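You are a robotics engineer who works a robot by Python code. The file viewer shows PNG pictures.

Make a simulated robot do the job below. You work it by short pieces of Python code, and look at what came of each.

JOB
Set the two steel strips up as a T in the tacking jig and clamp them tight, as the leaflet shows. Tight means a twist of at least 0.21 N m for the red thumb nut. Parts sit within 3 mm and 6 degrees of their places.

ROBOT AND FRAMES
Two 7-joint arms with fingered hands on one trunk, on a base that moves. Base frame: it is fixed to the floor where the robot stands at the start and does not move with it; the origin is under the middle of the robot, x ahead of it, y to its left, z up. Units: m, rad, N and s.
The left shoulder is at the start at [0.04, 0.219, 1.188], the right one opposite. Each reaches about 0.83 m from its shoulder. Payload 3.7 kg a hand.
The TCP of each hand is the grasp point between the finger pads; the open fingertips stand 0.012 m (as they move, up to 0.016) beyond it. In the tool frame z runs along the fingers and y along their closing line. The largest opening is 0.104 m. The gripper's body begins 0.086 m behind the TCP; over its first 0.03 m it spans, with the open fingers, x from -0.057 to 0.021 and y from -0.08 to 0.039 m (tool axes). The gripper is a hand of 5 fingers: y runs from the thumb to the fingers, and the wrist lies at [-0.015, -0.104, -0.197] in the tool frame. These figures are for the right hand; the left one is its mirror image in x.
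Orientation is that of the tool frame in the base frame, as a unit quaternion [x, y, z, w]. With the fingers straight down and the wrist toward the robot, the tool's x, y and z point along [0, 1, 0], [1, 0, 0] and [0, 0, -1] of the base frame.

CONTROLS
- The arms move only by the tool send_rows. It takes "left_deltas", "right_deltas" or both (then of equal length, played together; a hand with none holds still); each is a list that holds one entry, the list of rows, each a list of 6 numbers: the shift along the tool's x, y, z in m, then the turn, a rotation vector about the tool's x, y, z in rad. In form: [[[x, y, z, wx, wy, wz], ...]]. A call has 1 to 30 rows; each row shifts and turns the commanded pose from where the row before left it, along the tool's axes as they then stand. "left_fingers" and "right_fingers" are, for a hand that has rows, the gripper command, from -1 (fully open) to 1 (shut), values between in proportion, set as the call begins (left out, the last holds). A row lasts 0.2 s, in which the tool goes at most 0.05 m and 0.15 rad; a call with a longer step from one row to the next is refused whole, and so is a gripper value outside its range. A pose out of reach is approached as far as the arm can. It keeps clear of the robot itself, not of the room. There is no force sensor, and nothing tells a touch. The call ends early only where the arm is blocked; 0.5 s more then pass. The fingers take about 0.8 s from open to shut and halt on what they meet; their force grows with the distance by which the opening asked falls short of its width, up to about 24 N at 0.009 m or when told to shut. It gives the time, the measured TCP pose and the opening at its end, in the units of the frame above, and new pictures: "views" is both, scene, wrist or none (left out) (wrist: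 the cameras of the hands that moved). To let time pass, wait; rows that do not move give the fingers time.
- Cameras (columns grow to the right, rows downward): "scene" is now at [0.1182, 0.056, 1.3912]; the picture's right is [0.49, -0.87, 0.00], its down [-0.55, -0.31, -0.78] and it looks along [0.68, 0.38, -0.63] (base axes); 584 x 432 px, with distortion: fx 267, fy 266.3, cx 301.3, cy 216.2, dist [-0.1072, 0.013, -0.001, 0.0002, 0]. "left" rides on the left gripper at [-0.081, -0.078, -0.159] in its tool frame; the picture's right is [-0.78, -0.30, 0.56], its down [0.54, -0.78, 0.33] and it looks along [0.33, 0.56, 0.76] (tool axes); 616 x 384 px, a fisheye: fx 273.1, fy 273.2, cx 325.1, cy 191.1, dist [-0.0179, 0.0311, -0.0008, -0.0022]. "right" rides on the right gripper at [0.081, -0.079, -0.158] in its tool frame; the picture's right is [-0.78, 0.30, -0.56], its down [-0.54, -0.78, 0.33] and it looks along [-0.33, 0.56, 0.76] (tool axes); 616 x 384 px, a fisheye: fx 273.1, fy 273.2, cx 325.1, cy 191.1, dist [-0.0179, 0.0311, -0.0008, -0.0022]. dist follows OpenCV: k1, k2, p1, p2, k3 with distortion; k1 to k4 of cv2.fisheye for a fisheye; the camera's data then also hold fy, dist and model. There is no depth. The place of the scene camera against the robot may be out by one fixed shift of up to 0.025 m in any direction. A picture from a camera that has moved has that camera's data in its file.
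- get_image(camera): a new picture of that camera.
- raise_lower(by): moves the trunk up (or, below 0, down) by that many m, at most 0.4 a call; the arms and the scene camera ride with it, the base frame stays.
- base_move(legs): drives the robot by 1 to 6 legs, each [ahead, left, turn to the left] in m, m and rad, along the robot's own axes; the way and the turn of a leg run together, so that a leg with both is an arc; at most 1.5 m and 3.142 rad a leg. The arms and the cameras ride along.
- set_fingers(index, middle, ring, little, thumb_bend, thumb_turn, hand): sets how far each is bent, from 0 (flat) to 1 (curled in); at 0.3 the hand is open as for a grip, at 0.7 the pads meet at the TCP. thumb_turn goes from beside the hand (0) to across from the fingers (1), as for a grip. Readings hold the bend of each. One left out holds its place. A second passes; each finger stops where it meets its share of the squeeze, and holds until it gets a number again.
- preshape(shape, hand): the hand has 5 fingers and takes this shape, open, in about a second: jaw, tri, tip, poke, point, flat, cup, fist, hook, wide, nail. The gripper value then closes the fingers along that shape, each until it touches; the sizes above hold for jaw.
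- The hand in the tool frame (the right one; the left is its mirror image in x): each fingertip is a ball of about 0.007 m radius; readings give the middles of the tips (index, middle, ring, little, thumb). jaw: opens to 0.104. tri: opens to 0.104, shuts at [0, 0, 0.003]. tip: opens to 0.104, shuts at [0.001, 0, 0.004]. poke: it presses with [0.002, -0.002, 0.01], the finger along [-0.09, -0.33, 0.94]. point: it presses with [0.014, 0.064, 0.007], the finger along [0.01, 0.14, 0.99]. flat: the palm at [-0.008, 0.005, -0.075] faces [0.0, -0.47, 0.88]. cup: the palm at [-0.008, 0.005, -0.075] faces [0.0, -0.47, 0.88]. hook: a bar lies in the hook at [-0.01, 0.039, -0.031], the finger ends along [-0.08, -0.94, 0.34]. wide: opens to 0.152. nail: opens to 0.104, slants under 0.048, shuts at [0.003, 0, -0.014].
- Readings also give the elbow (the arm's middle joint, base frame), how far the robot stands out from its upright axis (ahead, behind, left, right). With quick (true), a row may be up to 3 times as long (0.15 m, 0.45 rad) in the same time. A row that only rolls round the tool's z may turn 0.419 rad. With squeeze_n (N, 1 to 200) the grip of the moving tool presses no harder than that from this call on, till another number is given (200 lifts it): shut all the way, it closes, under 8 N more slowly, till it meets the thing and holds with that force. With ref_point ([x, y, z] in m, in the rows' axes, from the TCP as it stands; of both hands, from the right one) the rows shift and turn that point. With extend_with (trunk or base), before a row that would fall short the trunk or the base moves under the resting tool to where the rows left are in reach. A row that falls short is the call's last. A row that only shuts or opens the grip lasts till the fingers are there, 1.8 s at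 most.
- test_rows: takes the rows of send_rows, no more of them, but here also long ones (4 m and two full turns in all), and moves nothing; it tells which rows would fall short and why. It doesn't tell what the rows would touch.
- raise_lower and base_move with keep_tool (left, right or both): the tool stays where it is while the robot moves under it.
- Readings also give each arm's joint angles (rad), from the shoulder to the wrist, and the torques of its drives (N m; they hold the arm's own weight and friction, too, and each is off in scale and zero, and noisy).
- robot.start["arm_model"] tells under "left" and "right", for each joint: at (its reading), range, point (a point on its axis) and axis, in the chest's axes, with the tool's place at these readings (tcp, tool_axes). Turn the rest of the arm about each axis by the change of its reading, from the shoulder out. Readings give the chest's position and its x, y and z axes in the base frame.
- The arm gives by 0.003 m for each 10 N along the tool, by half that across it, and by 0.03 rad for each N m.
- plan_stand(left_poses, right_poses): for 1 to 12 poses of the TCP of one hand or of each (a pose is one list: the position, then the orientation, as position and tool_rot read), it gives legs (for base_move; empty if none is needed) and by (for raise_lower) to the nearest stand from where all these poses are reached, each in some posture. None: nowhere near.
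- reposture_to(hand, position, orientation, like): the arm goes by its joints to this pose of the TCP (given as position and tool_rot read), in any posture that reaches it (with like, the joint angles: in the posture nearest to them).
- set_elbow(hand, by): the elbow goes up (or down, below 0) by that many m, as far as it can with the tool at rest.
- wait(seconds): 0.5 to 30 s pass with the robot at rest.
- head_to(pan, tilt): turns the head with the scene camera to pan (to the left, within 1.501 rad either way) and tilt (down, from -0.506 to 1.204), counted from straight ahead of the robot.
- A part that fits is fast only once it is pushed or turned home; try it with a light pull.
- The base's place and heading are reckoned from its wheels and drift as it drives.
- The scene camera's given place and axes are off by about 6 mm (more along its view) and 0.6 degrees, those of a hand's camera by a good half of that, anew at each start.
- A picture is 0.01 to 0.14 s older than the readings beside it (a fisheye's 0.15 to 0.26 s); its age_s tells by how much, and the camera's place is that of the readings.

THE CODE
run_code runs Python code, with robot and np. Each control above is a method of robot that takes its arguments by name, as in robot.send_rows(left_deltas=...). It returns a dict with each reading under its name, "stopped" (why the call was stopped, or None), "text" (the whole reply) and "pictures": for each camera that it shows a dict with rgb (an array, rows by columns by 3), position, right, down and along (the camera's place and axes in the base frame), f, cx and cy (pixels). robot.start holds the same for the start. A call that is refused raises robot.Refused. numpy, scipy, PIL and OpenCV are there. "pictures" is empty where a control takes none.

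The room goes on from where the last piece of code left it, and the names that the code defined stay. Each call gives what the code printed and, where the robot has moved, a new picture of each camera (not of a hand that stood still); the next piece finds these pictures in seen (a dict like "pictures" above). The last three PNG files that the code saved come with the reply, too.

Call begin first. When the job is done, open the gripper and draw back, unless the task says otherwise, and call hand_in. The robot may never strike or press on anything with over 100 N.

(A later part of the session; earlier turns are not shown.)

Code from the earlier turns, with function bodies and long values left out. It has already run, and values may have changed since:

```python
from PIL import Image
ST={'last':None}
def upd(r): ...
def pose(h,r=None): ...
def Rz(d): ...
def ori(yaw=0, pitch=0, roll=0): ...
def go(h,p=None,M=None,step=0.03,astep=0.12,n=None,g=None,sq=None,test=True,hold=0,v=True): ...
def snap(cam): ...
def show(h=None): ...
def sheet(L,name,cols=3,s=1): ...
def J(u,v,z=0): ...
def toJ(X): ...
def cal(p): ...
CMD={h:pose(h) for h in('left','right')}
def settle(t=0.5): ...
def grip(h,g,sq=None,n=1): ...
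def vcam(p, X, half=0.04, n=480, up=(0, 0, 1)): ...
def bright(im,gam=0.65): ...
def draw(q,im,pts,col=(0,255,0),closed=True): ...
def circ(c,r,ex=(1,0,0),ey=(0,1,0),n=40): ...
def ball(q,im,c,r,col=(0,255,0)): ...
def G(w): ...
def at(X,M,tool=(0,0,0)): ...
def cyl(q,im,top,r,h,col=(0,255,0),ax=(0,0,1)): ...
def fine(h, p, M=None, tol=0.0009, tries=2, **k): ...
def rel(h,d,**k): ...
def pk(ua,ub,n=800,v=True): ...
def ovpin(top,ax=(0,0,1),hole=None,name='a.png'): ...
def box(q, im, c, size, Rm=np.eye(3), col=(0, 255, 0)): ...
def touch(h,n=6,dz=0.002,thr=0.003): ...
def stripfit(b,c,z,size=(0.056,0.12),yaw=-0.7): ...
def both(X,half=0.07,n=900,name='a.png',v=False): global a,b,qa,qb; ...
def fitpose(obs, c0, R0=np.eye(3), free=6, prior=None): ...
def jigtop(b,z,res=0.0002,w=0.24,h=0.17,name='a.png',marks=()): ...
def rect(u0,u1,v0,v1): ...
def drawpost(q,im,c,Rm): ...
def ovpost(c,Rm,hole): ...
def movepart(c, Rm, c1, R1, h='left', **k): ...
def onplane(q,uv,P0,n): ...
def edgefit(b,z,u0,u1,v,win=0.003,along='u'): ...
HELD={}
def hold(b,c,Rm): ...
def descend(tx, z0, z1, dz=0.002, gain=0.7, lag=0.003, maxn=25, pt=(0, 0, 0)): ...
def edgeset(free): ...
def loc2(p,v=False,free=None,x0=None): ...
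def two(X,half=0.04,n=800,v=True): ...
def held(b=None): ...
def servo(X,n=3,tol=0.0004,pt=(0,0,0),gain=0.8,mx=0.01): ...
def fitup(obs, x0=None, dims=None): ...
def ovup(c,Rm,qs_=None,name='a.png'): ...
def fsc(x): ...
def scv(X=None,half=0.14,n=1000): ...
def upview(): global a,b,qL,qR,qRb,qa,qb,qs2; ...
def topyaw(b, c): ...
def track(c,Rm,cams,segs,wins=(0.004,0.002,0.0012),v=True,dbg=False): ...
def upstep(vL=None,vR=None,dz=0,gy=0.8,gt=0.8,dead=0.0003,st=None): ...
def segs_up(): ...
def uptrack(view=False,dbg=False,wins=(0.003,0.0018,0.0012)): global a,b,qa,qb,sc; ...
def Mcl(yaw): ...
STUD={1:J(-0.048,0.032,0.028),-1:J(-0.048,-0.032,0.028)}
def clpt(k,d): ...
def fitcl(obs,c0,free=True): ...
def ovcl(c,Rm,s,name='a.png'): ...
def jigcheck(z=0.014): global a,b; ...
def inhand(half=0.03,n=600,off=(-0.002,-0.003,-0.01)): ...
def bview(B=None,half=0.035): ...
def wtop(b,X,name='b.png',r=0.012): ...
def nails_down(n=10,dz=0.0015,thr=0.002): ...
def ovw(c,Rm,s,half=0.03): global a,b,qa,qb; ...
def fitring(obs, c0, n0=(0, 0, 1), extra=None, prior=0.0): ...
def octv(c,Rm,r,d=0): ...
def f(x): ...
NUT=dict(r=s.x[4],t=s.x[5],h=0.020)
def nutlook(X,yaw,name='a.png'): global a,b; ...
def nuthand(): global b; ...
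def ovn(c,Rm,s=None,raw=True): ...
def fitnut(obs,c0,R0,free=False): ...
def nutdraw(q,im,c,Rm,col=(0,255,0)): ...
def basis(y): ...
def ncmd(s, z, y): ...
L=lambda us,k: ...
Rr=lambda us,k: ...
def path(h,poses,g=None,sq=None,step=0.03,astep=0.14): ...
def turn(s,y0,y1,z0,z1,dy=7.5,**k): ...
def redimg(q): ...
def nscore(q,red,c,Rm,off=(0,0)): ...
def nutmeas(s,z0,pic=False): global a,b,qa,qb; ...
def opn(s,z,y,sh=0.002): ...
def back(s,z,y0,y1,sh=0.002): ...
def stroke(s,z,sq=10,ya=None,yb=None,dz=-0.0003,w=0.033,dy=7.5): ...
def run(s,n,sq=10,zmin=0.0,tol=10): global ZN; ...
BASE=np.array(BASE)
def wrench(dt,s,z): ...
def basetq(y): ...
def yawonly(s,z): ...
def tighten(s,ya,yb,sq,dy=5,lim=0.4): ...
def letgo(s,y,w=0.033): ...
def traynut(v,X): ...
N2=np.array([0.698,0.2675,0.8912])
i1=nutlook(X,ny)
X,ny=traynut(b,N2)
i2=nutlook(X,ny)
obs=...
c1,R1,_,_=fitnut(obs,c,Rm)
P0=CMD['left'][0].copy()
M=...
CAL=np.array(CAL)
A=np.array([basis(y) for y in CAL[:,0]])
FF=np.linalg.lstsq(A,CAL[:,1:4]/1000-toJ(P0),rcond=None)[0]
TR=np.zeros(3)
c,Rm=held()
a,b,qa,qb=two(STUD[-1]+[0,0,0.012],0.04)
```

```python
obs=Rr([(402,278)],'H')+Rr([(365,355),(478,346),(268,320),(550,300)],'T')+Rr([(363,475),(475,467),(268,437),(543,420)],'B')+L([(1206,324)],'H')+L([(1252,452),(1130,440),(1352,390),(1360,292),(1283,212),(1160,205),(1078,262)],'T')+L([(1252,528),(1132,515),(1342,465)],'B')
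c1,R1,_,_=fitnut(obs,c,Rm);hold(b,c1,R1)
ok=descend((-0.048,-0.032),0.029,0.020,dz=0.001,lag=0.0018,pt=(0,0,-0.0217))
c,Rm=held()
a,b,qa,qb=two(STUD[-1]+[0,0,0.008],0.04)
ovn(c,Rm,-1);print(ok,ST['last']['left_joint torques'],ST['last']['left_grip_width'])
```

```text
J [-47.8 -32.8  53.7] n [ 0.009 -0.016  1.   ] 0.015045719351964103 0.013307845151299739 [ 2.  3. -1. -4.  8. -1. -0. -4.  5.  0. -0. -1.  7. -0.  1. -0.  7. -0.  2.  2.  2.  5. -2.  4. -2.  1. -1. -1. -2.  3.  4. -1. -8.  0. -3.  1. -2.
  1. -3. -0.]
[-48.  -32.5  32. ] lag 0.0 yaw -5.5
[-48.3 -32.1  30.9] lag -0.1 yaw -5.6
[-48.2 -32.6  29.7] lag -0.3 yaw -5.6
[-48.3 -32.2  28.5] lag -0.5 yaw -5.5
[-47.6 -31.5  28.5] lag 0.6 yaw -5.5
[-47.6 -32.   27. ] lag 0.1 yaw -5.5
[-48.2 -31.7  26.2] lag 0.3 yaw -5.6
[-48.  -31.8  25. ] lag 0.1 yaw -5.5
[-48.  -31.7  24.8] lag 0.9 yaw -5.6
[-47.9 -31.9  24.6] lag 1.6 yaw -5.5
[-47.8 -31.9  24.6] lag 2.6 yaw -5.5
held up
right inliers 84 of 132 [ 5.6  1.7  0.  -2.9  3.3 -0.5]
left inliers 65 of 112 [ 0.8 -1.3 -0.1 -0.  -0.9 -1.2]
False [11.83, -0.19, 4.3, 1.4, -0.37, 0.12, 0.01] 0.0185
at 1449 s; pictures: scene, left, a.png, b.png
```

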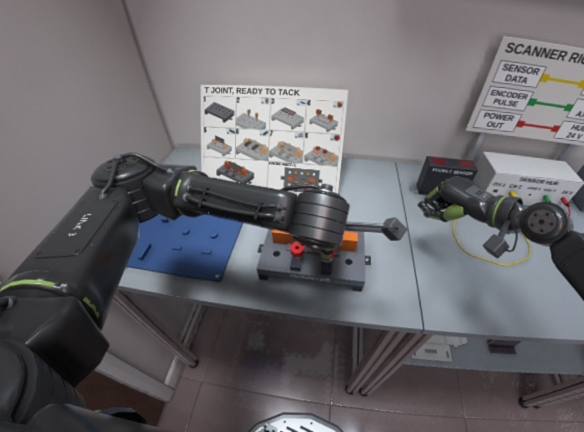

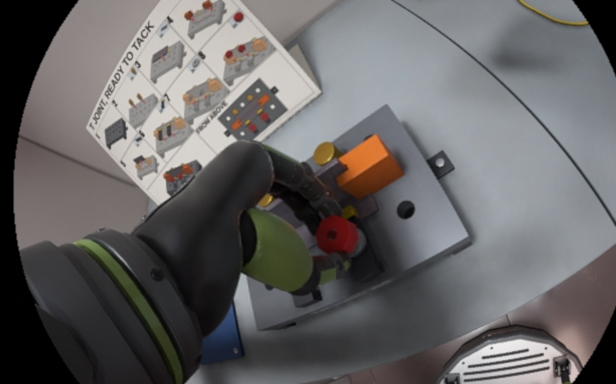

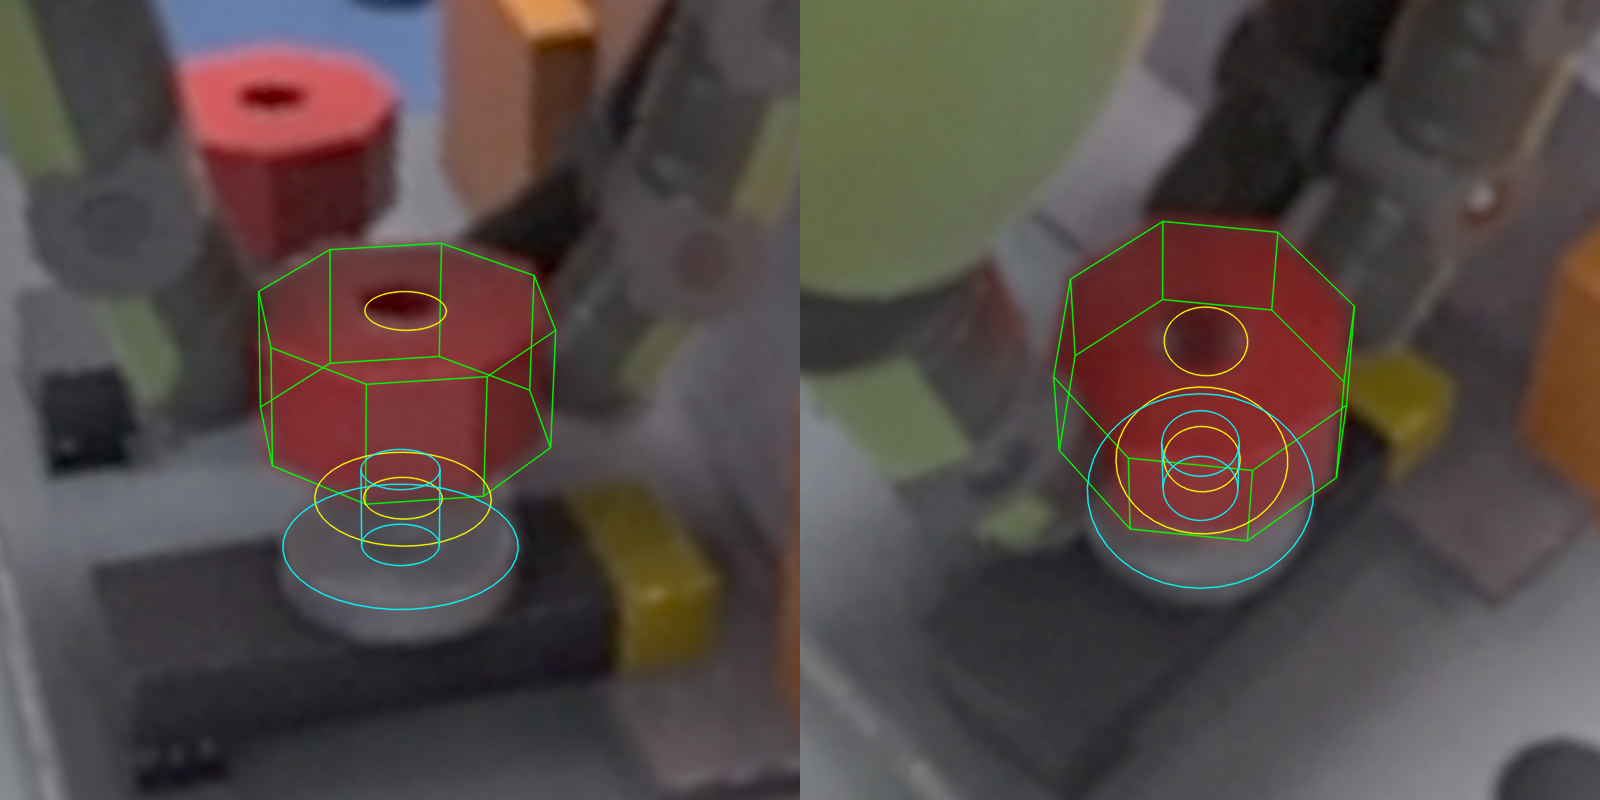

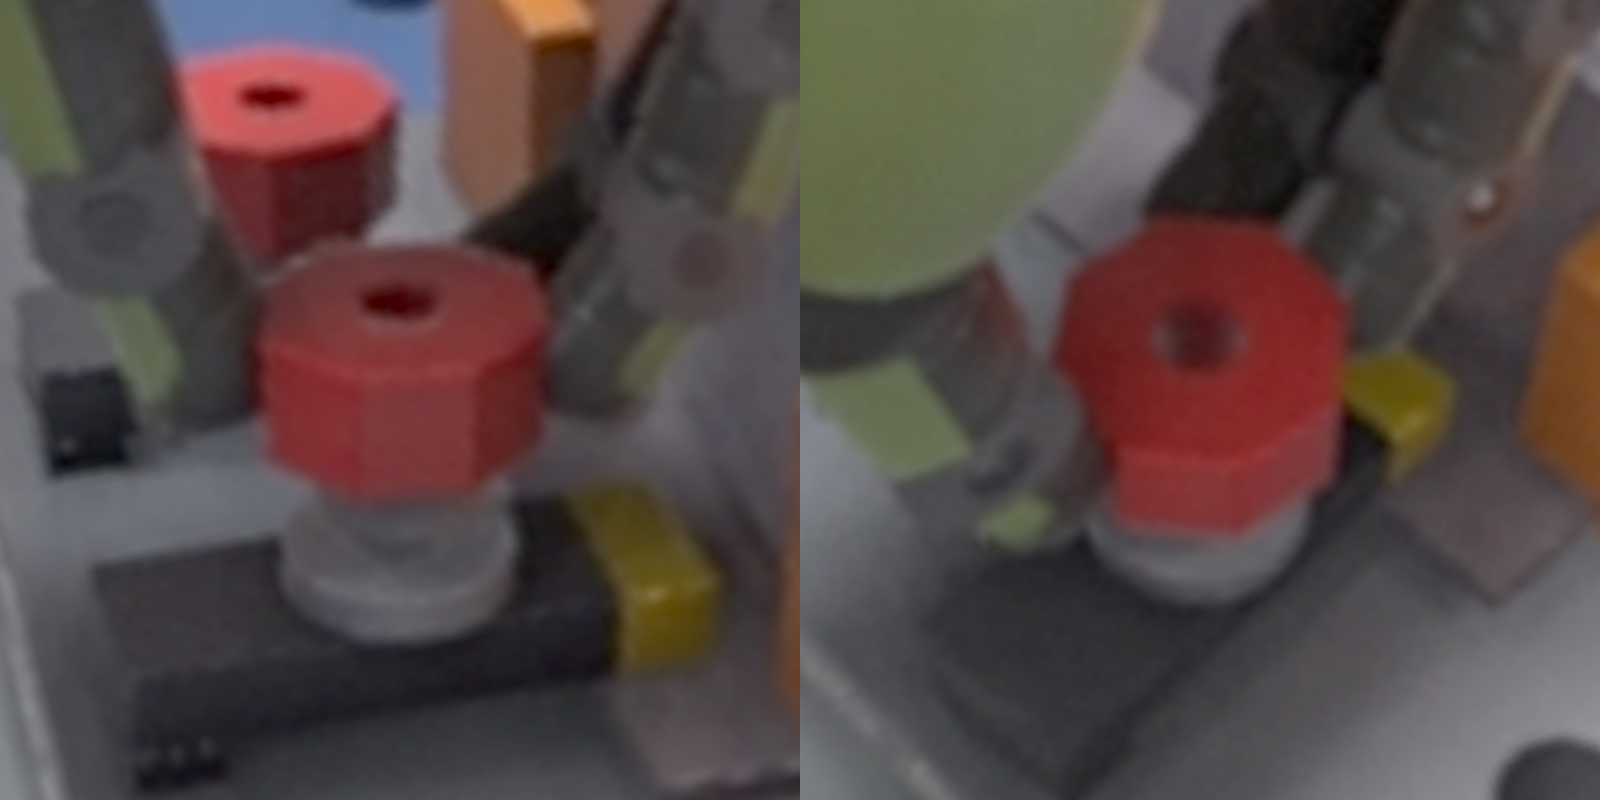

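```python
d=toJ(CMD['left'][0])-toJ(ncmd(-1,0,0));print(d)
TR[:2]+=d[:2]*0.7;ZC=d[2]-0.0005;print(TR,ZC)
ims=[];y=0
for y1 in(-35,-70,-105,-140):
    turn(-1,y,y1,ZC,ZC,dy=5);y=y1;settle()
    c,Rm=held();print(y,np.round(toJ(c)*1000,1),ST['last']['left_joint torques'],ST['last']['left_grip_width'])
    a,b,qa,qb=two(STUD[-1]+[0.012,0,0.008],0.045,400,False)
    i1=bright(qa['rgb']);i2=bright(qb['rgb']);nutdraw(qb,i2,c,Rm);ims.append((i1,i2))
sheet([i[0] for i in ims]+[i[1] for i in ims],'b.png',4)
ims=[]
for dz in(0,0.003,0.005,0.007):
    if dz: go('left',ncmd(-1,ZC+dz,-140),ori(-140),v=False,test=False);settle()
    c,Rm=held();print(dz,np.round(toJ(c)*1000,1),ST['last']['left_joint torques'],ST['last']['left_grip_width'])
    a,b,qa,qb=two(STUD[-1]+[0,0,0.008],0.03,400,False)
    i1=bright(qa['rgb']);i2=bright(qb['rgb']);nutdraw(qb,i2,c,Rm);draw(qa,i1,circ(J(-0.048,-0.032,0.046),0.004),(0,255,255));ims.append((i1,i2))
sheet([i[0] for i in ims]+[i[1] for i in ims],'a.png',4)
```

```text
[0.0007 0.0003 0.0455]
[0.0005 0.0002 0.    ] 0.045019656344712215
-35 [-48.  -32.7  45.9] [10.6, 0.75, 4.29, 1.57, -0.31, 0.24, 0.03] 0.0187
-70 [-47.8 -32.1  46.1] [11.37, 1.0, 4.88, 1.76, 0.01, 0.21, 0.07] 0.0179
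-105 [-47.9 -32.   45.9] [12.45, 0.77, 4.63, 2.02, 0.54, -0.51, 0.14] 0.0175
-140 [-48.7 -32.1  45.4] [14.0, 0.24, 4.28, 1.97, 0.6, -0.57, 0.13] 0.0171
0 [-48.7 -32.1  45.4] [14.0, 0.24, 4.28, 1.97, 0.6, -0.57, 0.13] 0.0171
0.003 [-48.6 -32.1  46. ] [16.4, 1.3, 6.05, 2.04, 0.89, -0.48, 0.13] 0.0171
0.005 [-48.5 -32.   46.5] [18.16, 1.44, 7.38, 1.81, 1.26, -0.61, 0.22] 0.017
0.007 [-48.5 -32.   46.8] [18.85, 1.56, 7.9, 1.96, 1.42, -0.69, 0.21] 0.0168
at 1461 s; pictures: scene, left, b.png, a.png
```

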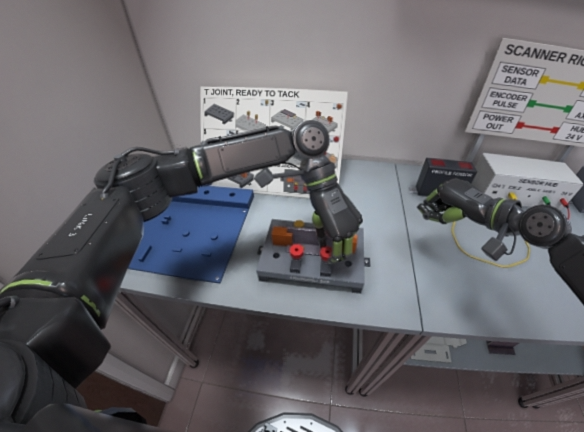

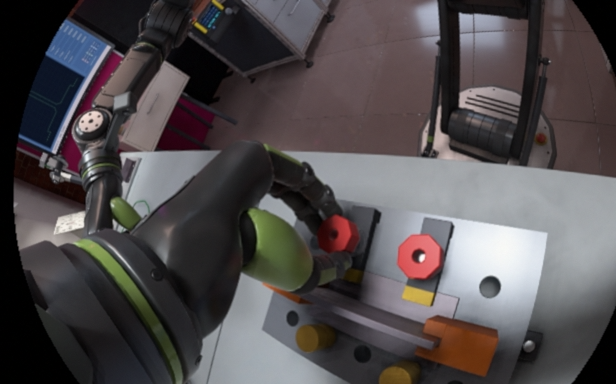

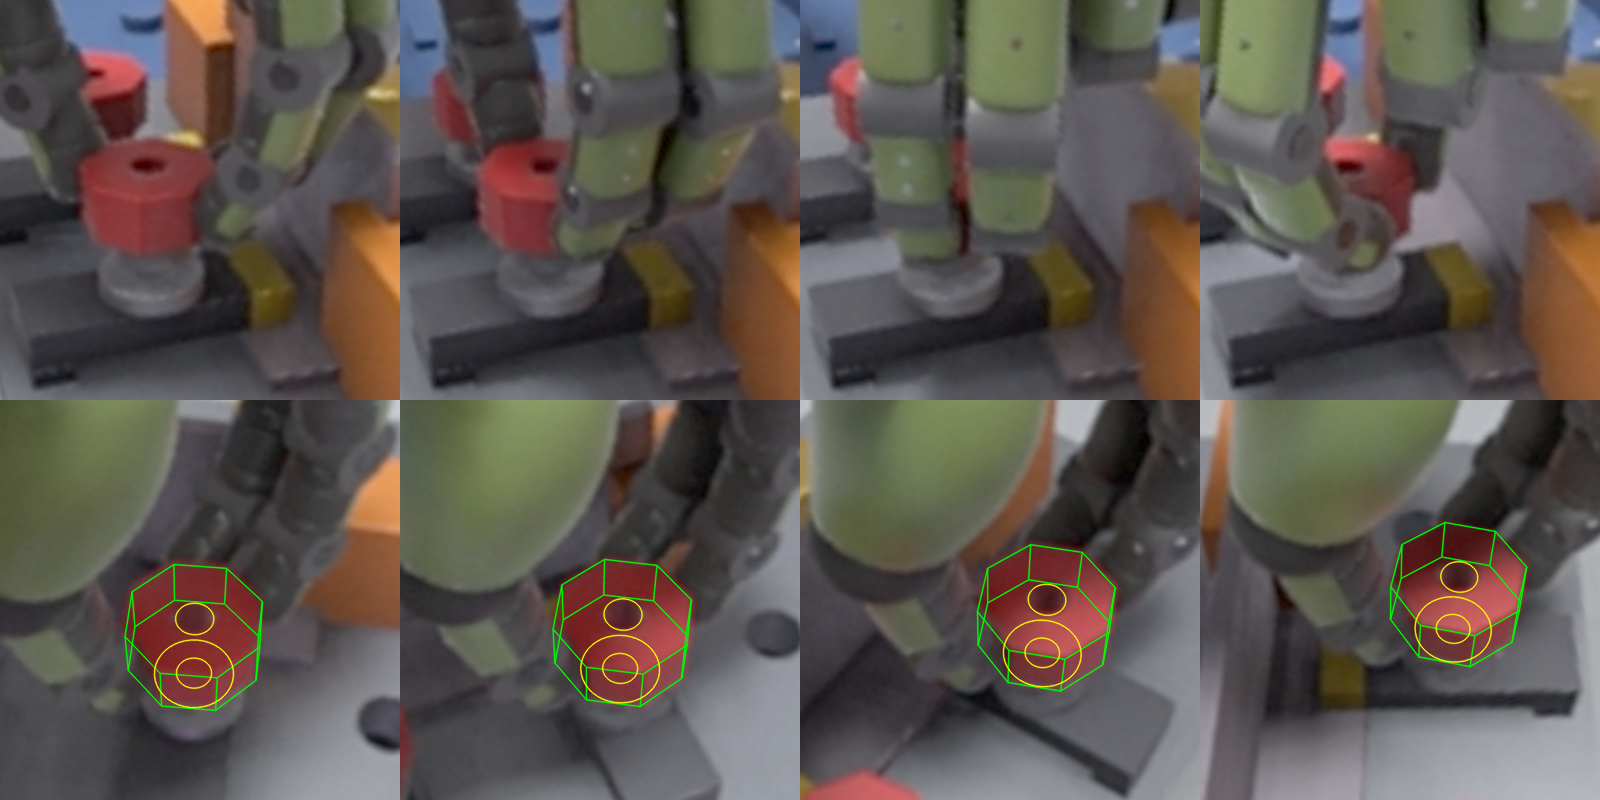

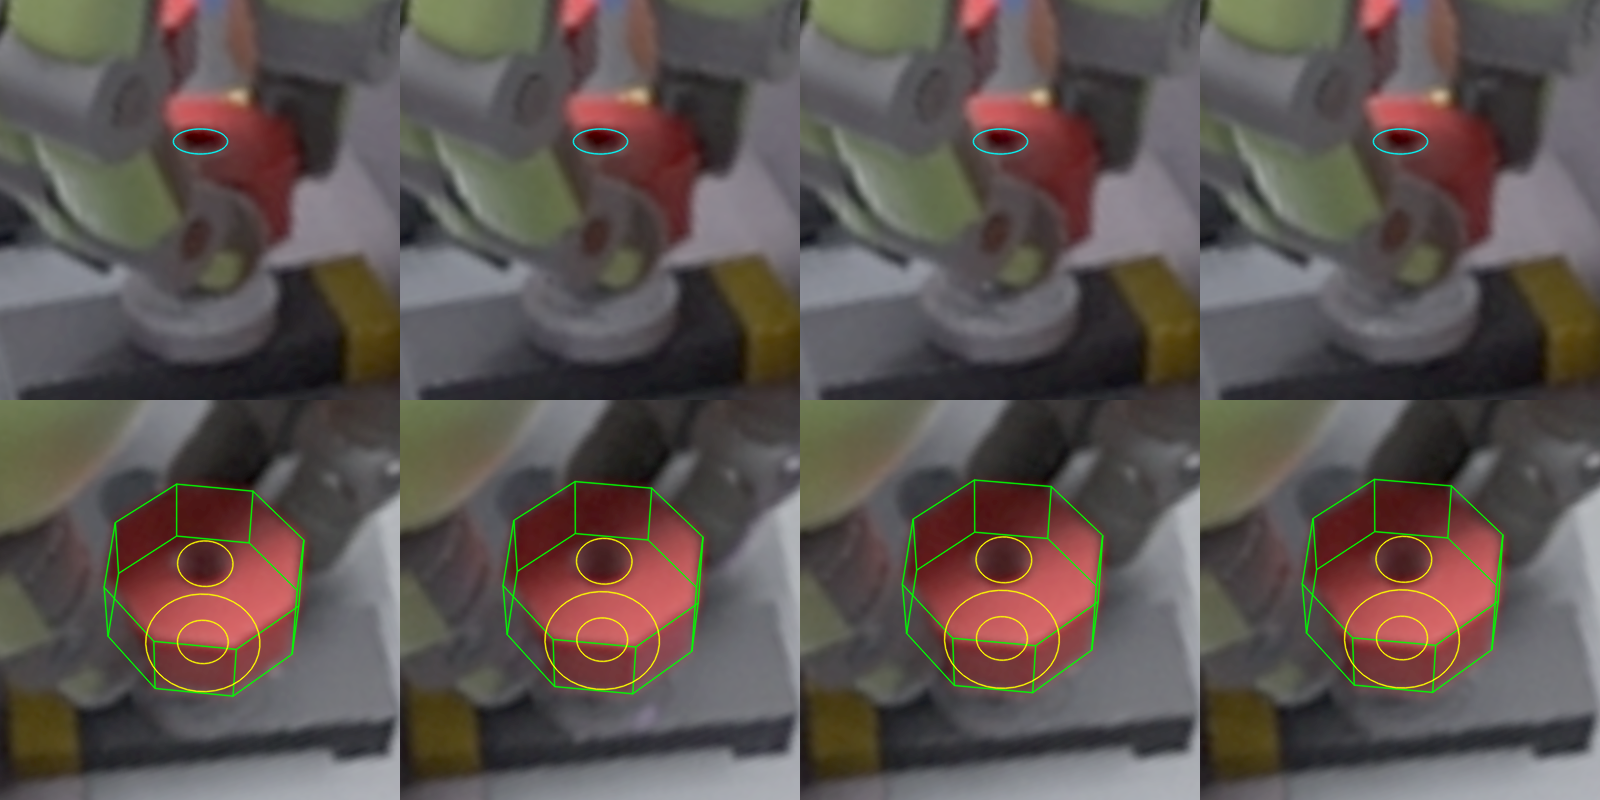

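```python
ZN=0.0465;YA,YB=-75,-142.5
go('left',ncmd(-1,ZN+0.001,-140),ori(-140),v=False,test=False)
grip('left',G(0.033),n=1);go('left',opn(-1,ZN,-140),ori(-140),v=False,test=False)
back(-1,ZN,-140,YA);settle()
def sweep(s):
    global BASE
    B=[];back(s,ZN,YA,YA+2.5);y=YA+2.5
    for y1 in np.arange(YA-2.5,YB-.1,-10.):
        back(s,ZN,y,y1);y=y1;settle();c,Rm=held();e=toJ(c+ori(y)[:,1]*0.002)-[-0.048,s*0.032,ZN]
        B.append(np.r_[y,e,ST['last']['left_joint torques']])
    BASE=np.array(B);print('centring',np.round(BASE[:,1:4].mean(0)*1000,1),np.round(BASE[:,1:4].std(0)*1000,1));TR[:]-=BASE[:,1:4].mean(0)
    back(s,ZN,y,YA);settle()
sweep(-1)
m=nutmeas(-1,ZN);print(m[:2])
Image.fromarray(bright(vcam(a,J(-0.03,-0.04,0.04),0.06,800)['rgb'])).save('b.png')
y=tighten(-1,-77.5,-137.5,10)
m=letgo(-1,y);print(m[:2]);ZN-=0.0002;LOG=[m[:2]]
```

```text
centring [-0.8  0.3 -0.2] [0.4 0.2 0.5]
(np.float64(0.04565000000000006), np.float64(29.158886141943576))
start 32.3 0.0203
hand 5.0 nut 2.1  F [-0.7 -1.5  2.3] Mz 0.07 +-0.08 j7 0.11 w 0.0203
hand 10.0 nut 8.6  F [-1.7 -0.4  0.4] Mz 0.04 +-0.08 j7 0.11 w 0.0198
hand 15.0 nut 13.2  F [-2.2 -0.4  1.6] Mz 0.02 +-0.08 j7 0.16 w 0.0197
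hand 20.0 nut 16.9  F [-1.6 -0.7 -0.5] Mz -0.04 +-0.08 j7 0.16 w 0.0191
hand 25.0 nut 22.8  F [-0.2 -1.1 -0.1] Mz 0.03 +-0.08 j7 0.08 w 0.0186
hand 30.0 nut 29.1  F [-2.2 -0.2 -0.6] Mz -0.01 +-0.08 j7 0.16 w 0.019
hand 35.0 nut 32.2  F [-2.6 -0.2 -0.2] Mz 0.06 +-0.08 j7 0.13 w 0.019
hand 40.0 nut 37.3  F [-3.1 -0.5 -1.2] Mz 0.05 +-0.08 j7 0.15 w 0.0191
hand 45.0 nut 41.1  F [-0.3  1.3  4.4] Mz -0.01 +-0.08 j7 0.13 w 0.019
hand 50.0 nut 45.3  F [-1.7 -0.7  3. ] Mz 0.06 +-0.08 j7 0.12 w 0.0192
hand 55.0 nut 51.1  F [0.3 0.7 2.7] Mz 0.04 +-0.07 j7 0.06 w 0.0193
hand 60.0 nut 54.6  F [-1.9 -0.9  2.5] Mz 0.01 +-0.08 j7 0.15 w 0.0193
(np.float64(0.04680000000000009), np.float64(21.729646477155292))
at 1501 s; pictures: scene, left, b.png, a.png
```

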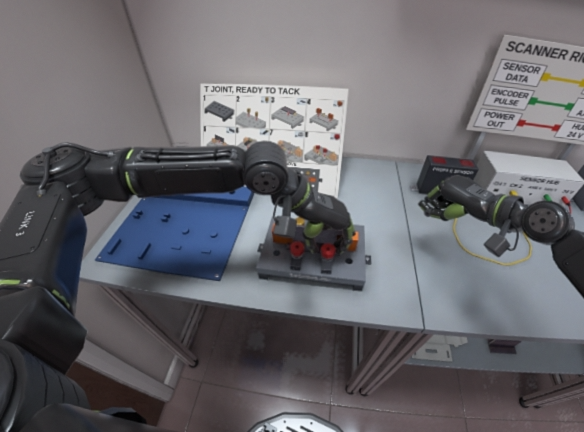

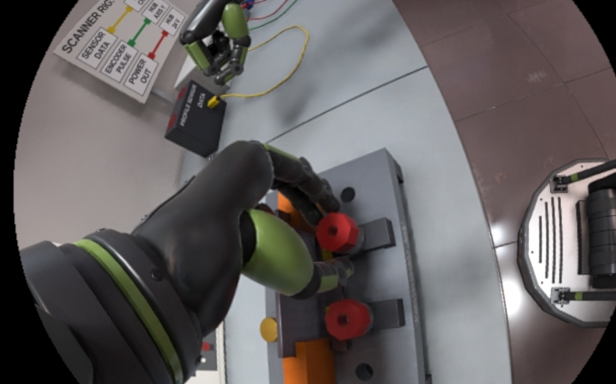

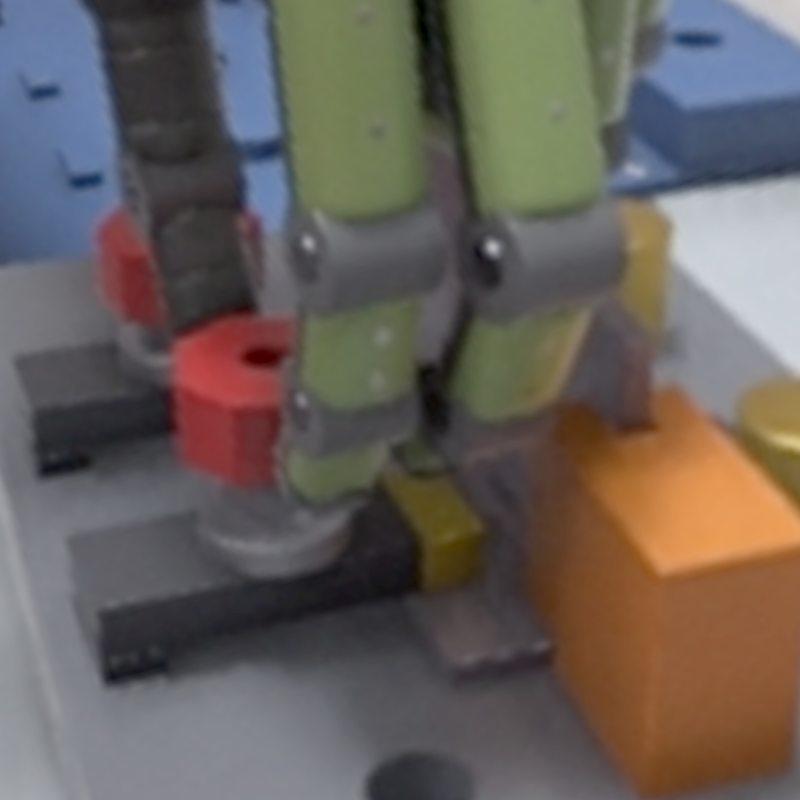

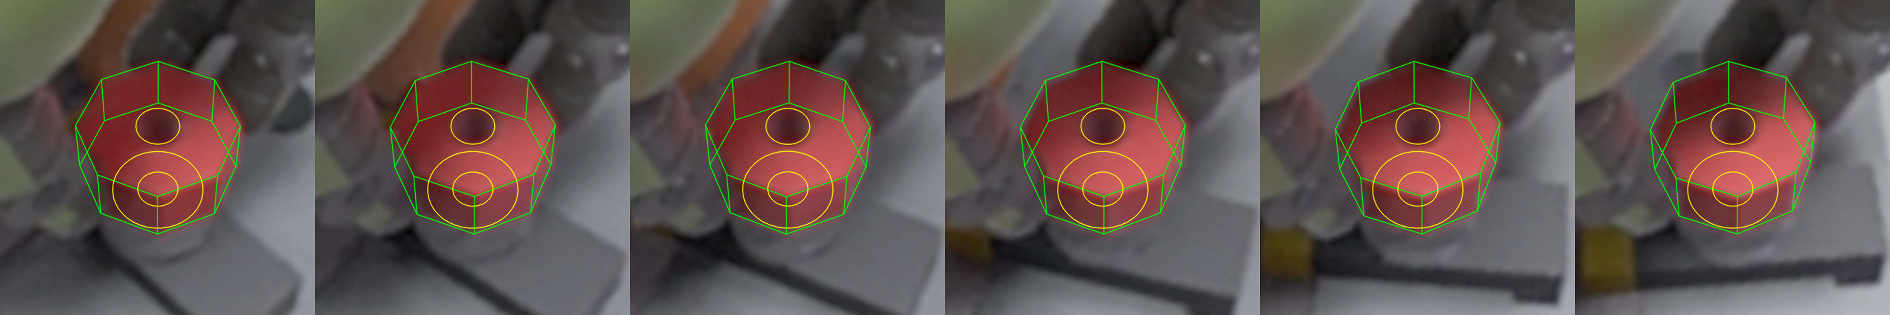

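```python
def stroke(s,z,sq=10,dz=-0.0003,w=0.033,dy=7.5):
    go('left',ncmd(s,z,YA),ori(YA),v=False,test=False)
    grip('left',1,sq=sq)
    if not turn(s,YA,YB,z,z+dz,dy=dy): return None
    settle();wr,sd,_=wrench(np.array(ST['last']['left_joint torques'])-basetq(YB),s,z)
    grip('left',G(w));go('left',opn(s,z+dz,YB),ori(YB),v=False,test=False)
    if not back(s,z+dz,YB,YA): return None
    settle();return wr
E0=None
def run(s,n,sq=10,tol=12):
    global ZN,E0
    ims=[]
    for k in range(n):
        r=stroke(s,ZN,sq)
        if r is None: break
        ZN-=0.000235
        m=nutmeas(s,ZN);t=(LOG[-1][1]-m[1])%45;LOG.append(m[:2]);ims.append(m[3])
        e=toJ(held(b)[0]+ori(YA)[:,1]*0.002)-[-0.048,s*0.032,ZN]
        if E0 is None: E0=e.copy()
        TR[:]-=0.4*(e-E0)
        print(k,'z %.1f exp %.2f'%(m[0]*1000,ZN*1000),'turned %.1f'%t,'F',np.round(r[:3],1),'Mz %.2f'%-r[5],'e',np.round(e*1000,1),'elb',round(ST['last']['left_elbow'][2],3))
        if abs(t-22.5)>tol or -r[5]>0.17: break
    sheet(ims[-6:],'a.png',6,0.7)
    Image.fromarray(bright(vcam(a,J(-0.03,s*0.04,0.04),0.06,800)['rgb'])).save('b.png')
run(-1,12)
```

```text
0 z 46.6 exp 46.07 turned 23.5 F [-0.8  0.6 -0.3] Mz 0.01 e [-0.5  0.3 -0.7] elb 1.174
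1 z 45.4 exp 45.83 turned 22.3 F [0.3 0.7 1.8] Mz -0.06 e [-0.4  0.4 -0.3] elb 1.179
2 z 45.7 exp 45.60 turned 21.7 F [-0.2 -0.6 -0.1] Mz -0.05 e [-0.6  0.2  0.2] elb 1.177
3 z 45.7 exp 45.36 turned 23.2 F [ 0.8 -0.7  0. ] Mz 0.03 e [-1.1  0.1 -0.5] elb 1.177
4 z 45.7 exp 45.13 turned 21.7 F [-1.3 -1.7 -0. ] Mz 0.04 e [-1.3 -0.1 -0.4] elb 1.175
5 z 45.6 exp 44.89 turned 23.8 F [ 1.3 -0.3  0.1] Mz -0.05 e [-0.8 -0.  -0.8] elb 1.178
6 z 45.5 exp 44.66 turned 18.0 F [ 0.5 -1.2 -0.4] Mz 0.04 e [-1.3  0.6 -1.2] elb 1.179
7 z 44.9 exp 44.42 turned 25.4 F [ 0.8 -0.6  3. ] Mz 0.02 e [-0.8 -0.1 -0.1] elb 1.185
8 z 45.1 exp 44.19 turned 17.9 F [-0.4 -1.8 -1. ] Mz 0.03 e [-0.5 -0.3 -1. ] elb 1.192
9 z 43.5 exp 43.95 turned 25.7 F [-0.1 -0.7 -0.2] Mz 0.03 e [-1.5  0.5 -0.4] elb 1.198
10 z 44.6 exp 43.72 turned 16.0 F [ 1.1 -1.  -1. ] Mz -0.03 e [-1.2  0.9 -1.1] elb 1.2
11 z 44.3 exp 43.48 turned 23.8 F [-1.4 -0.3  2. ] Mz 0.01 e [-0.5  0.8 -0.6] elb 1.202
at 1610 s; pictures: scene, left, a.png, b.png
```

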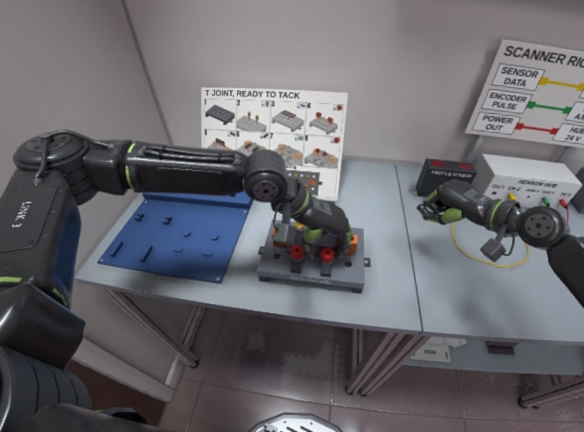

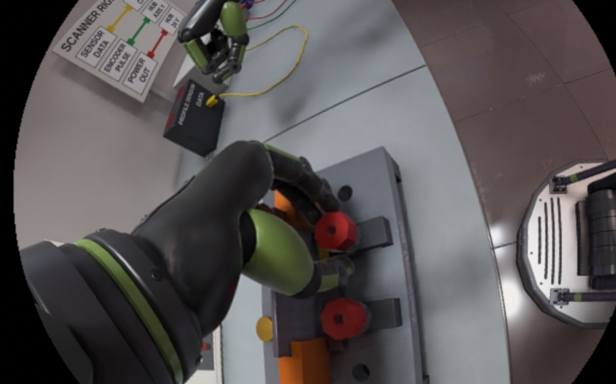

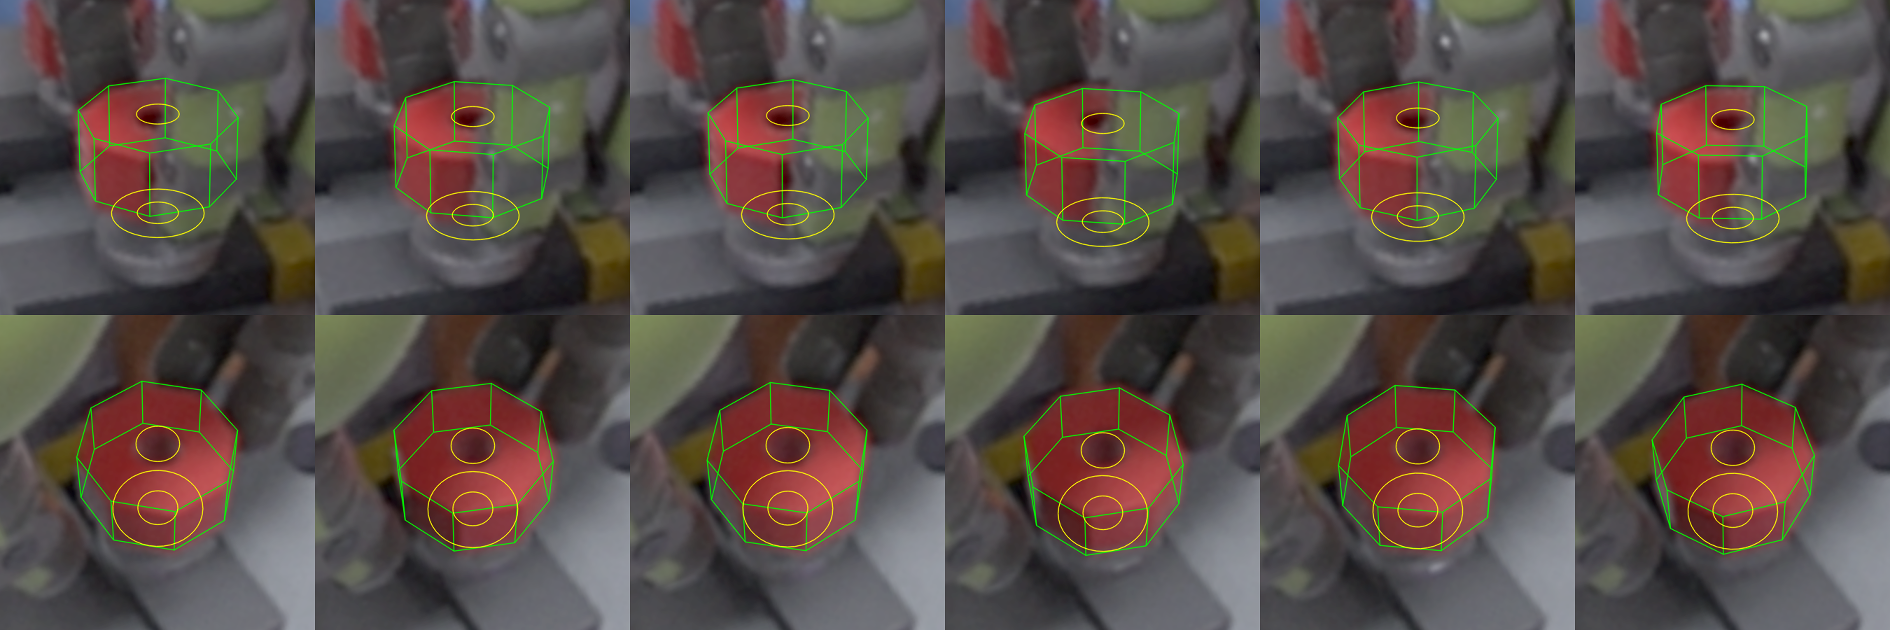

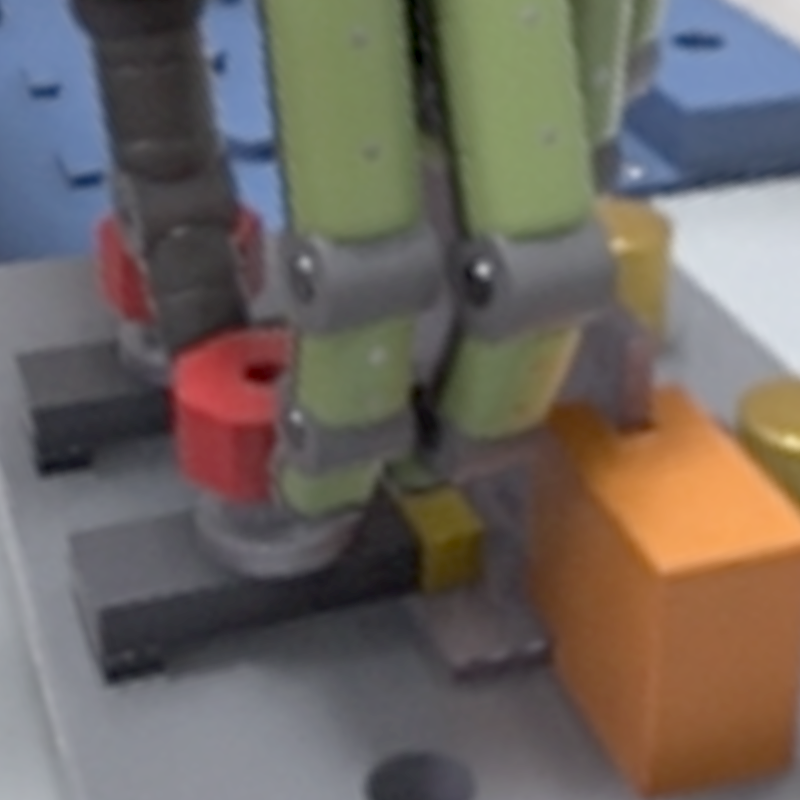

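```python
run(-1,13)
```

```text
0 z 44.2 exp 43.25 turned 11.4 F [-2.9 -1.4  0. ] Mz 0.07 e [-0.9  0.7 -0.9] elb 1.205
1 z 42.6 exp 43.01 turned 25.1 F [-1.7 -1.1  2.1] Mz 0.03 e [-1.   0.1 -0.6] elb 1.212
2 z 43.6 exp 42.78 turned 19.4 F [-1.8 -1.5 -0.1] Mz 0.04 e [-1.7  0.3 -0.9] elb 1.208
3 z 43.4 exp 42.54 turned 21.1 F [ 1.9 -2.2  2.3] Mz 0.06 e [-1.4  0.  -0.8] elb 1.212
4 z 42.8 exp 42.31 turned 21.9 F [-1.2 -2.1  2.5] Mz 0.05 e [-1.8  0.1 -0.6] elb 1.215
5 z 43.3 exp 42.07 turned 19.4 F [ 0.5 -1.3 -0.1] Mz 0.06 e [-1.7  0.2 -1.5] elb 1.224
6 z 41.4 exp 41.84 turned 12.9 F [-0.6  1.3  0.4] Mz 0.21 e [-0.9  0.2 -0.4] elb 1.227
at 1673 s; pictures: scene, a.png, b.png
```

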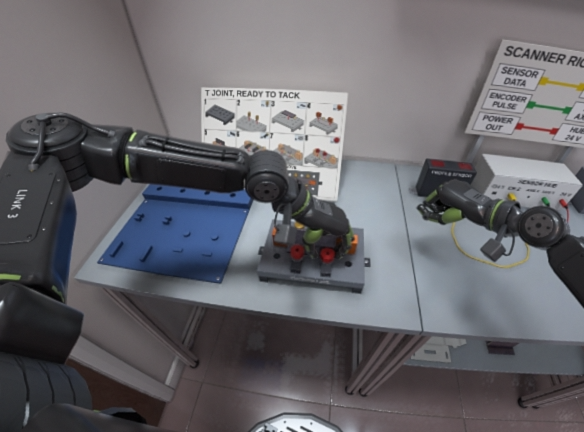

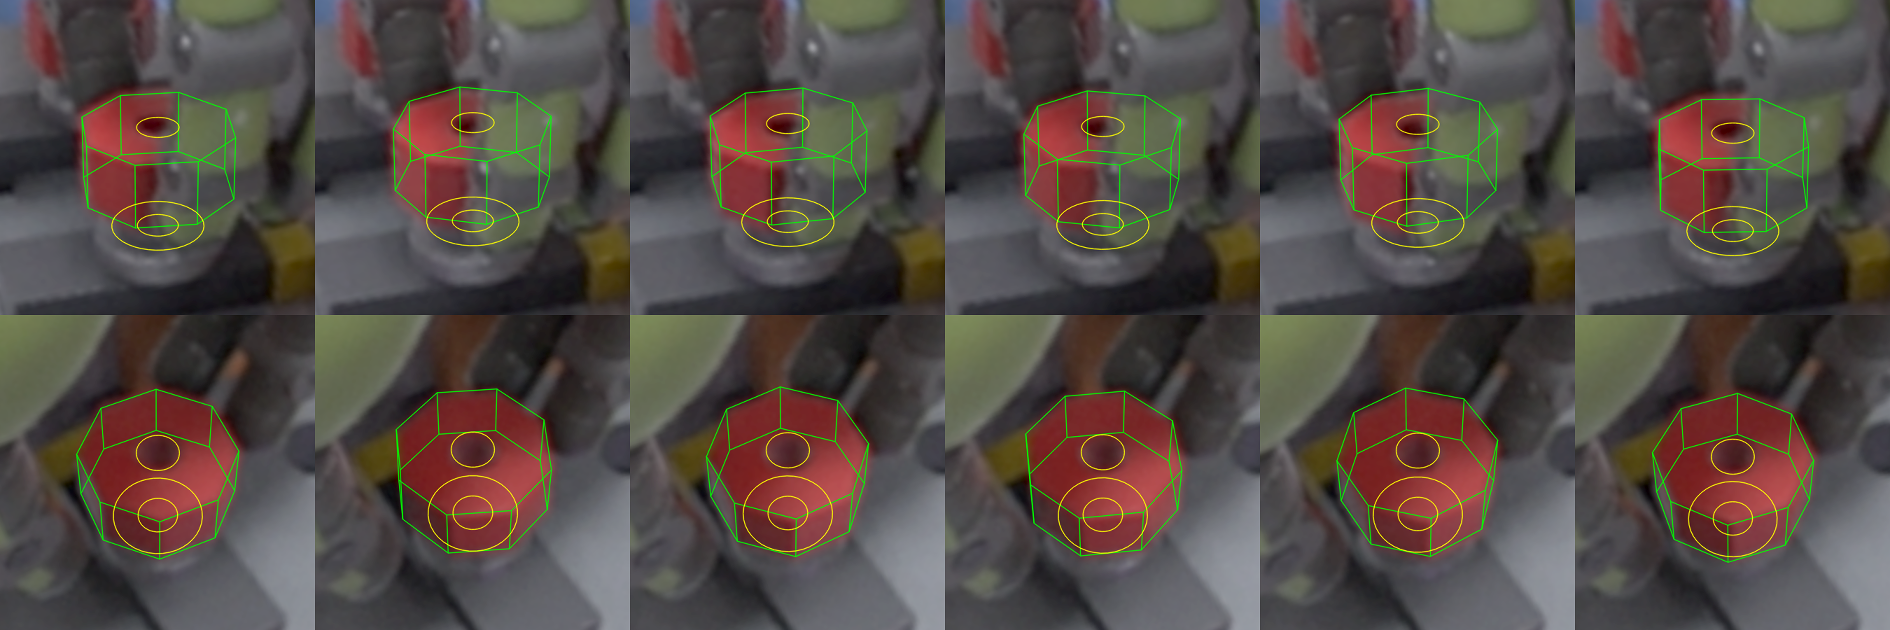

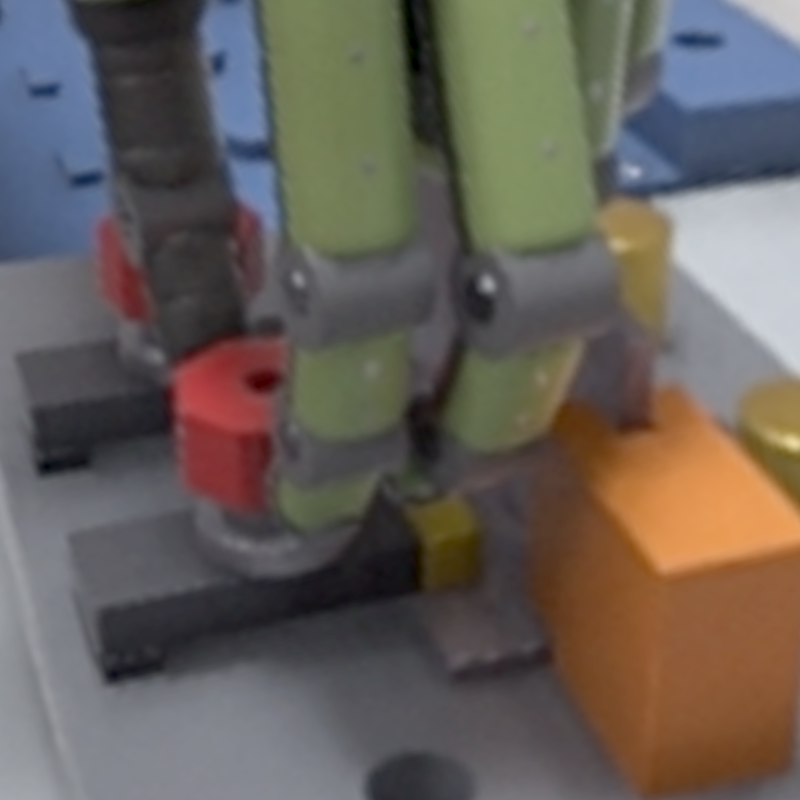

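```python
ZN=0.0415
upd(robot.set_elbow(hand='left',by=-0.04));settle();show('left')
sweep(-1)
ny=nutmeas(-1,ZN)[1]
def phase(ny,top): 
    y=ny-37
    while y>top: y-=45
    return y
ya=phase(ny,YA);print(ny,ya)
y=tighten(-1,ya,max(ya-60,-143),14,dy=4,lim=0.37)
m=letgo(-1,y);print(m[:2],(ny-m[1])%45)
```

```text
l p [ 0.6531 -0.2256  0.944 ] err [ 1.3  2.2 -4.7] [0.  0.2 0.3] w 0.0337 q [ 1.59  0.91 -1.75  1.95  1.5  -0.77  0.04] elb [0.55 0.16 1.19]
centring [-0.8 -0.1 -0.2] [0.2 0.3 0.5]
31.858807684269202 -95.14119231573079
start 35.4 0.0192
hand 4.0 nut -0.6  F [-1.3  0.9  0.7] Mz 0.10 +-0.08 j7 0.04 w 0.0201
hand 8.0 nut 0.2  F [-2.1  1.4  3. ] Mz 0.18 +-0.08 j7 0.05 w 0.0199
hand 12.0 nut 3.8  F [-0.2  2.5  0.4] Mz 0.15 +-0.08 j7 -0.04 w 0.0191
hand 16.0 nut 8.0  F [1.4 0.7 0.1] Mz 0.22 +-0.09 j7 -0.14 w 0.0194
hand 20.0 nut 14.1  F [0.5 2.4 0.3] Mz 0.21 +-0.08 j7 -0.08 w 0.0197
hand 24.0 nut 17.4  F [0.5 2.9 0.7] Mz 0.26 +-0.08 j7 -0.12 w 0.0197
hand 28.0 nut 20.7  F [0.5 2.5 2.3] Mz 0.25 +-0.08 j7 -0.08 w 0.0192
hand 32.0 nut 24.2  F [ 0.5  2.7 -0. ] Mz 0.26 +-0.08 j7 -0.12 w 0.0192
hand 36.0 nut 28.2  F [0.4 2.4 1.7] Mz 0.32 +-0.08 j7 -0.13 w 0.0191
hand 40.0 nut 27.8  F [-1.1  6.8  2.2] Mz 0.11 +-0.08 j7 0.18 w 0.0176
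hand 44.0 nut 28.1  F [-3.4  8.4  1.1] Mz 0.02 +-0.09 j7 0.36 w 0.0177
hand 48.0 nut 29.4  F [-4.6  9.7  0.2] Mz 0.02 +-0.10 j7 0.45 w 0.0179
(np.float64(0.04305000000000013), np.float64(7.939762900035658)) 23.91904478423354
at 1710 s; pictures: scene, a.png
```

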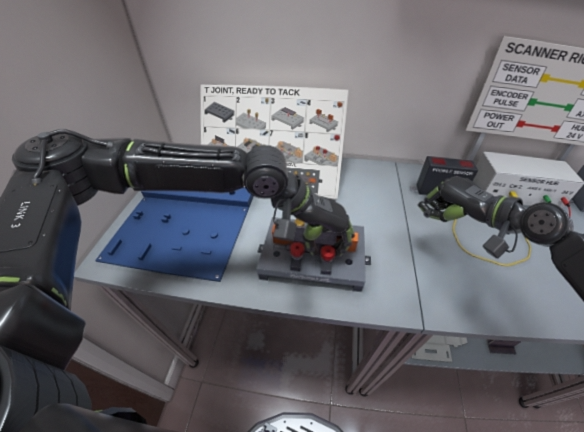

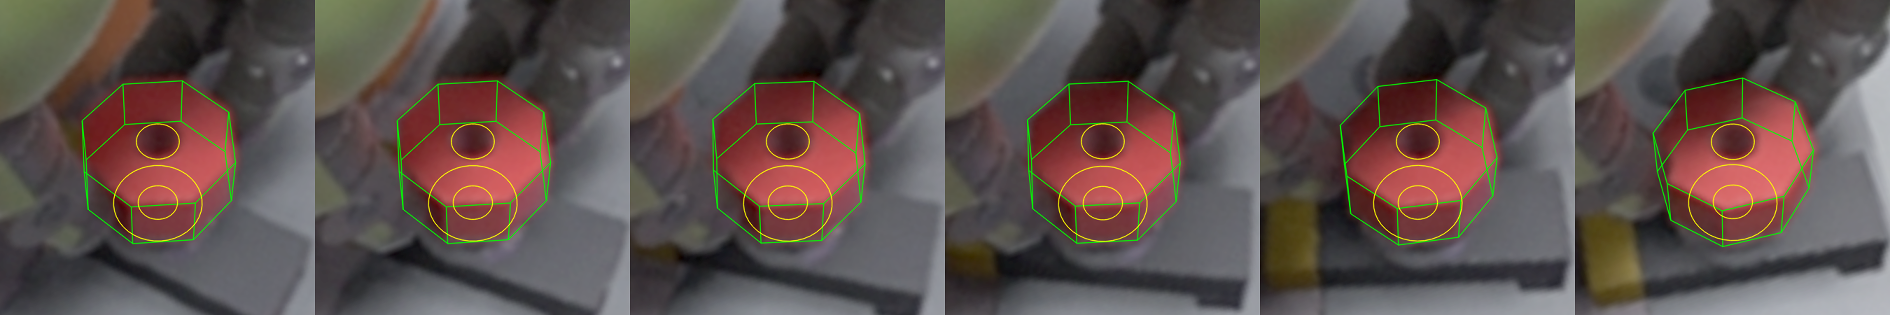

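```python
def phase(ny,top,ph=43): 
    y=ny-ph
    while y>top: y-=45
    return y
def tighten(s,ya,yb,sq,dy=3,lim=0.4,maxturn=20):
    back(s,ZN,YA,ya);go('left',ncmd(s,ZN,ya),ori(ya),v=False,test=False);grip('left',1,sq=sq);settle()
    y=ya;n0,im=yawonly(s,ZN);ims=[im];print('start',round(n0,1),ST['last']['left_grip_width']);tot=0;pk_=0
    while y>yb+1e-6:
        turn(s,y,y-dy,ZN,ZN,dy=1.5);y-=dy;settle()
        w,sd,Jm=wrench(np.array(ST['last']['left_joint torques'])-basetq(y),s,ZN);n1,im=yawonly(s,ZN);ims.append(im);d=(n0-n1+15)%45-15;tot+=d;n0=n1
        print('hand %.1f nut %.1f  F'%(ya-y,tot),np.round(w[:3],1),'Mz %.2f +-%.2f'%(-w[5],sd),'j7',ST['last']['left_joint torques'][6],'w',ST['last']['left_grip_width'])
        pk_=max(pk_,-w[5])
        if -w[5]>lim or tot>maxturn or -w[5]<pk_-0.13: break
    sheet(ims[::2][-6:],'a.png',6,0.7)
    return y
ny=m[1];ya=phase(ny,YA);print(ny,ya)
y=tighten(-1,ya,ya-33,20,lim=0.42)
m=letgo(-1,y);print(m[:2],(ny-m[1]+10)%45-10)
```

```text
7.939762900035658 -80.06023709996434
start 5.9 0.0182
hand 3.0 nut -1.1  F [-2.7  0.1  0.1] Mz 0.19 +-0.09 j7 0.03 w 0.0176
hand 6.0 nut -1.3  F [-2.4 -1.8 -0.3] Mz 0.31 +-0.09 j7 -0.03 w 0.0171
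hand 9.0 nut -1.3  F [-2.2 -1.8 -0.5] Mz 0.25 +-0.09 j7 -0.01 w 0.0166
hand 12.0 nut 1.7  F [-4.1 -0.1 -0.1] Mz 0.30 +-0.09 j7 0.0 w 0.0166
hand 15.0 nut 7.9  F [-8.1  8.4  3.3] Mz 0.20 +-0.09 j7 0.17 w 0.0112
hand 18.0 nut 4.2  F [-10.5   9.2   0.4] Mz 0.18 +-0.09 j7 0.27 w 0.0066
(np.float64(0.04305000000000013), np.float64(44.79104599341906)) 8.148716906616599
at 1723 s; pictures: scene, a.png
```

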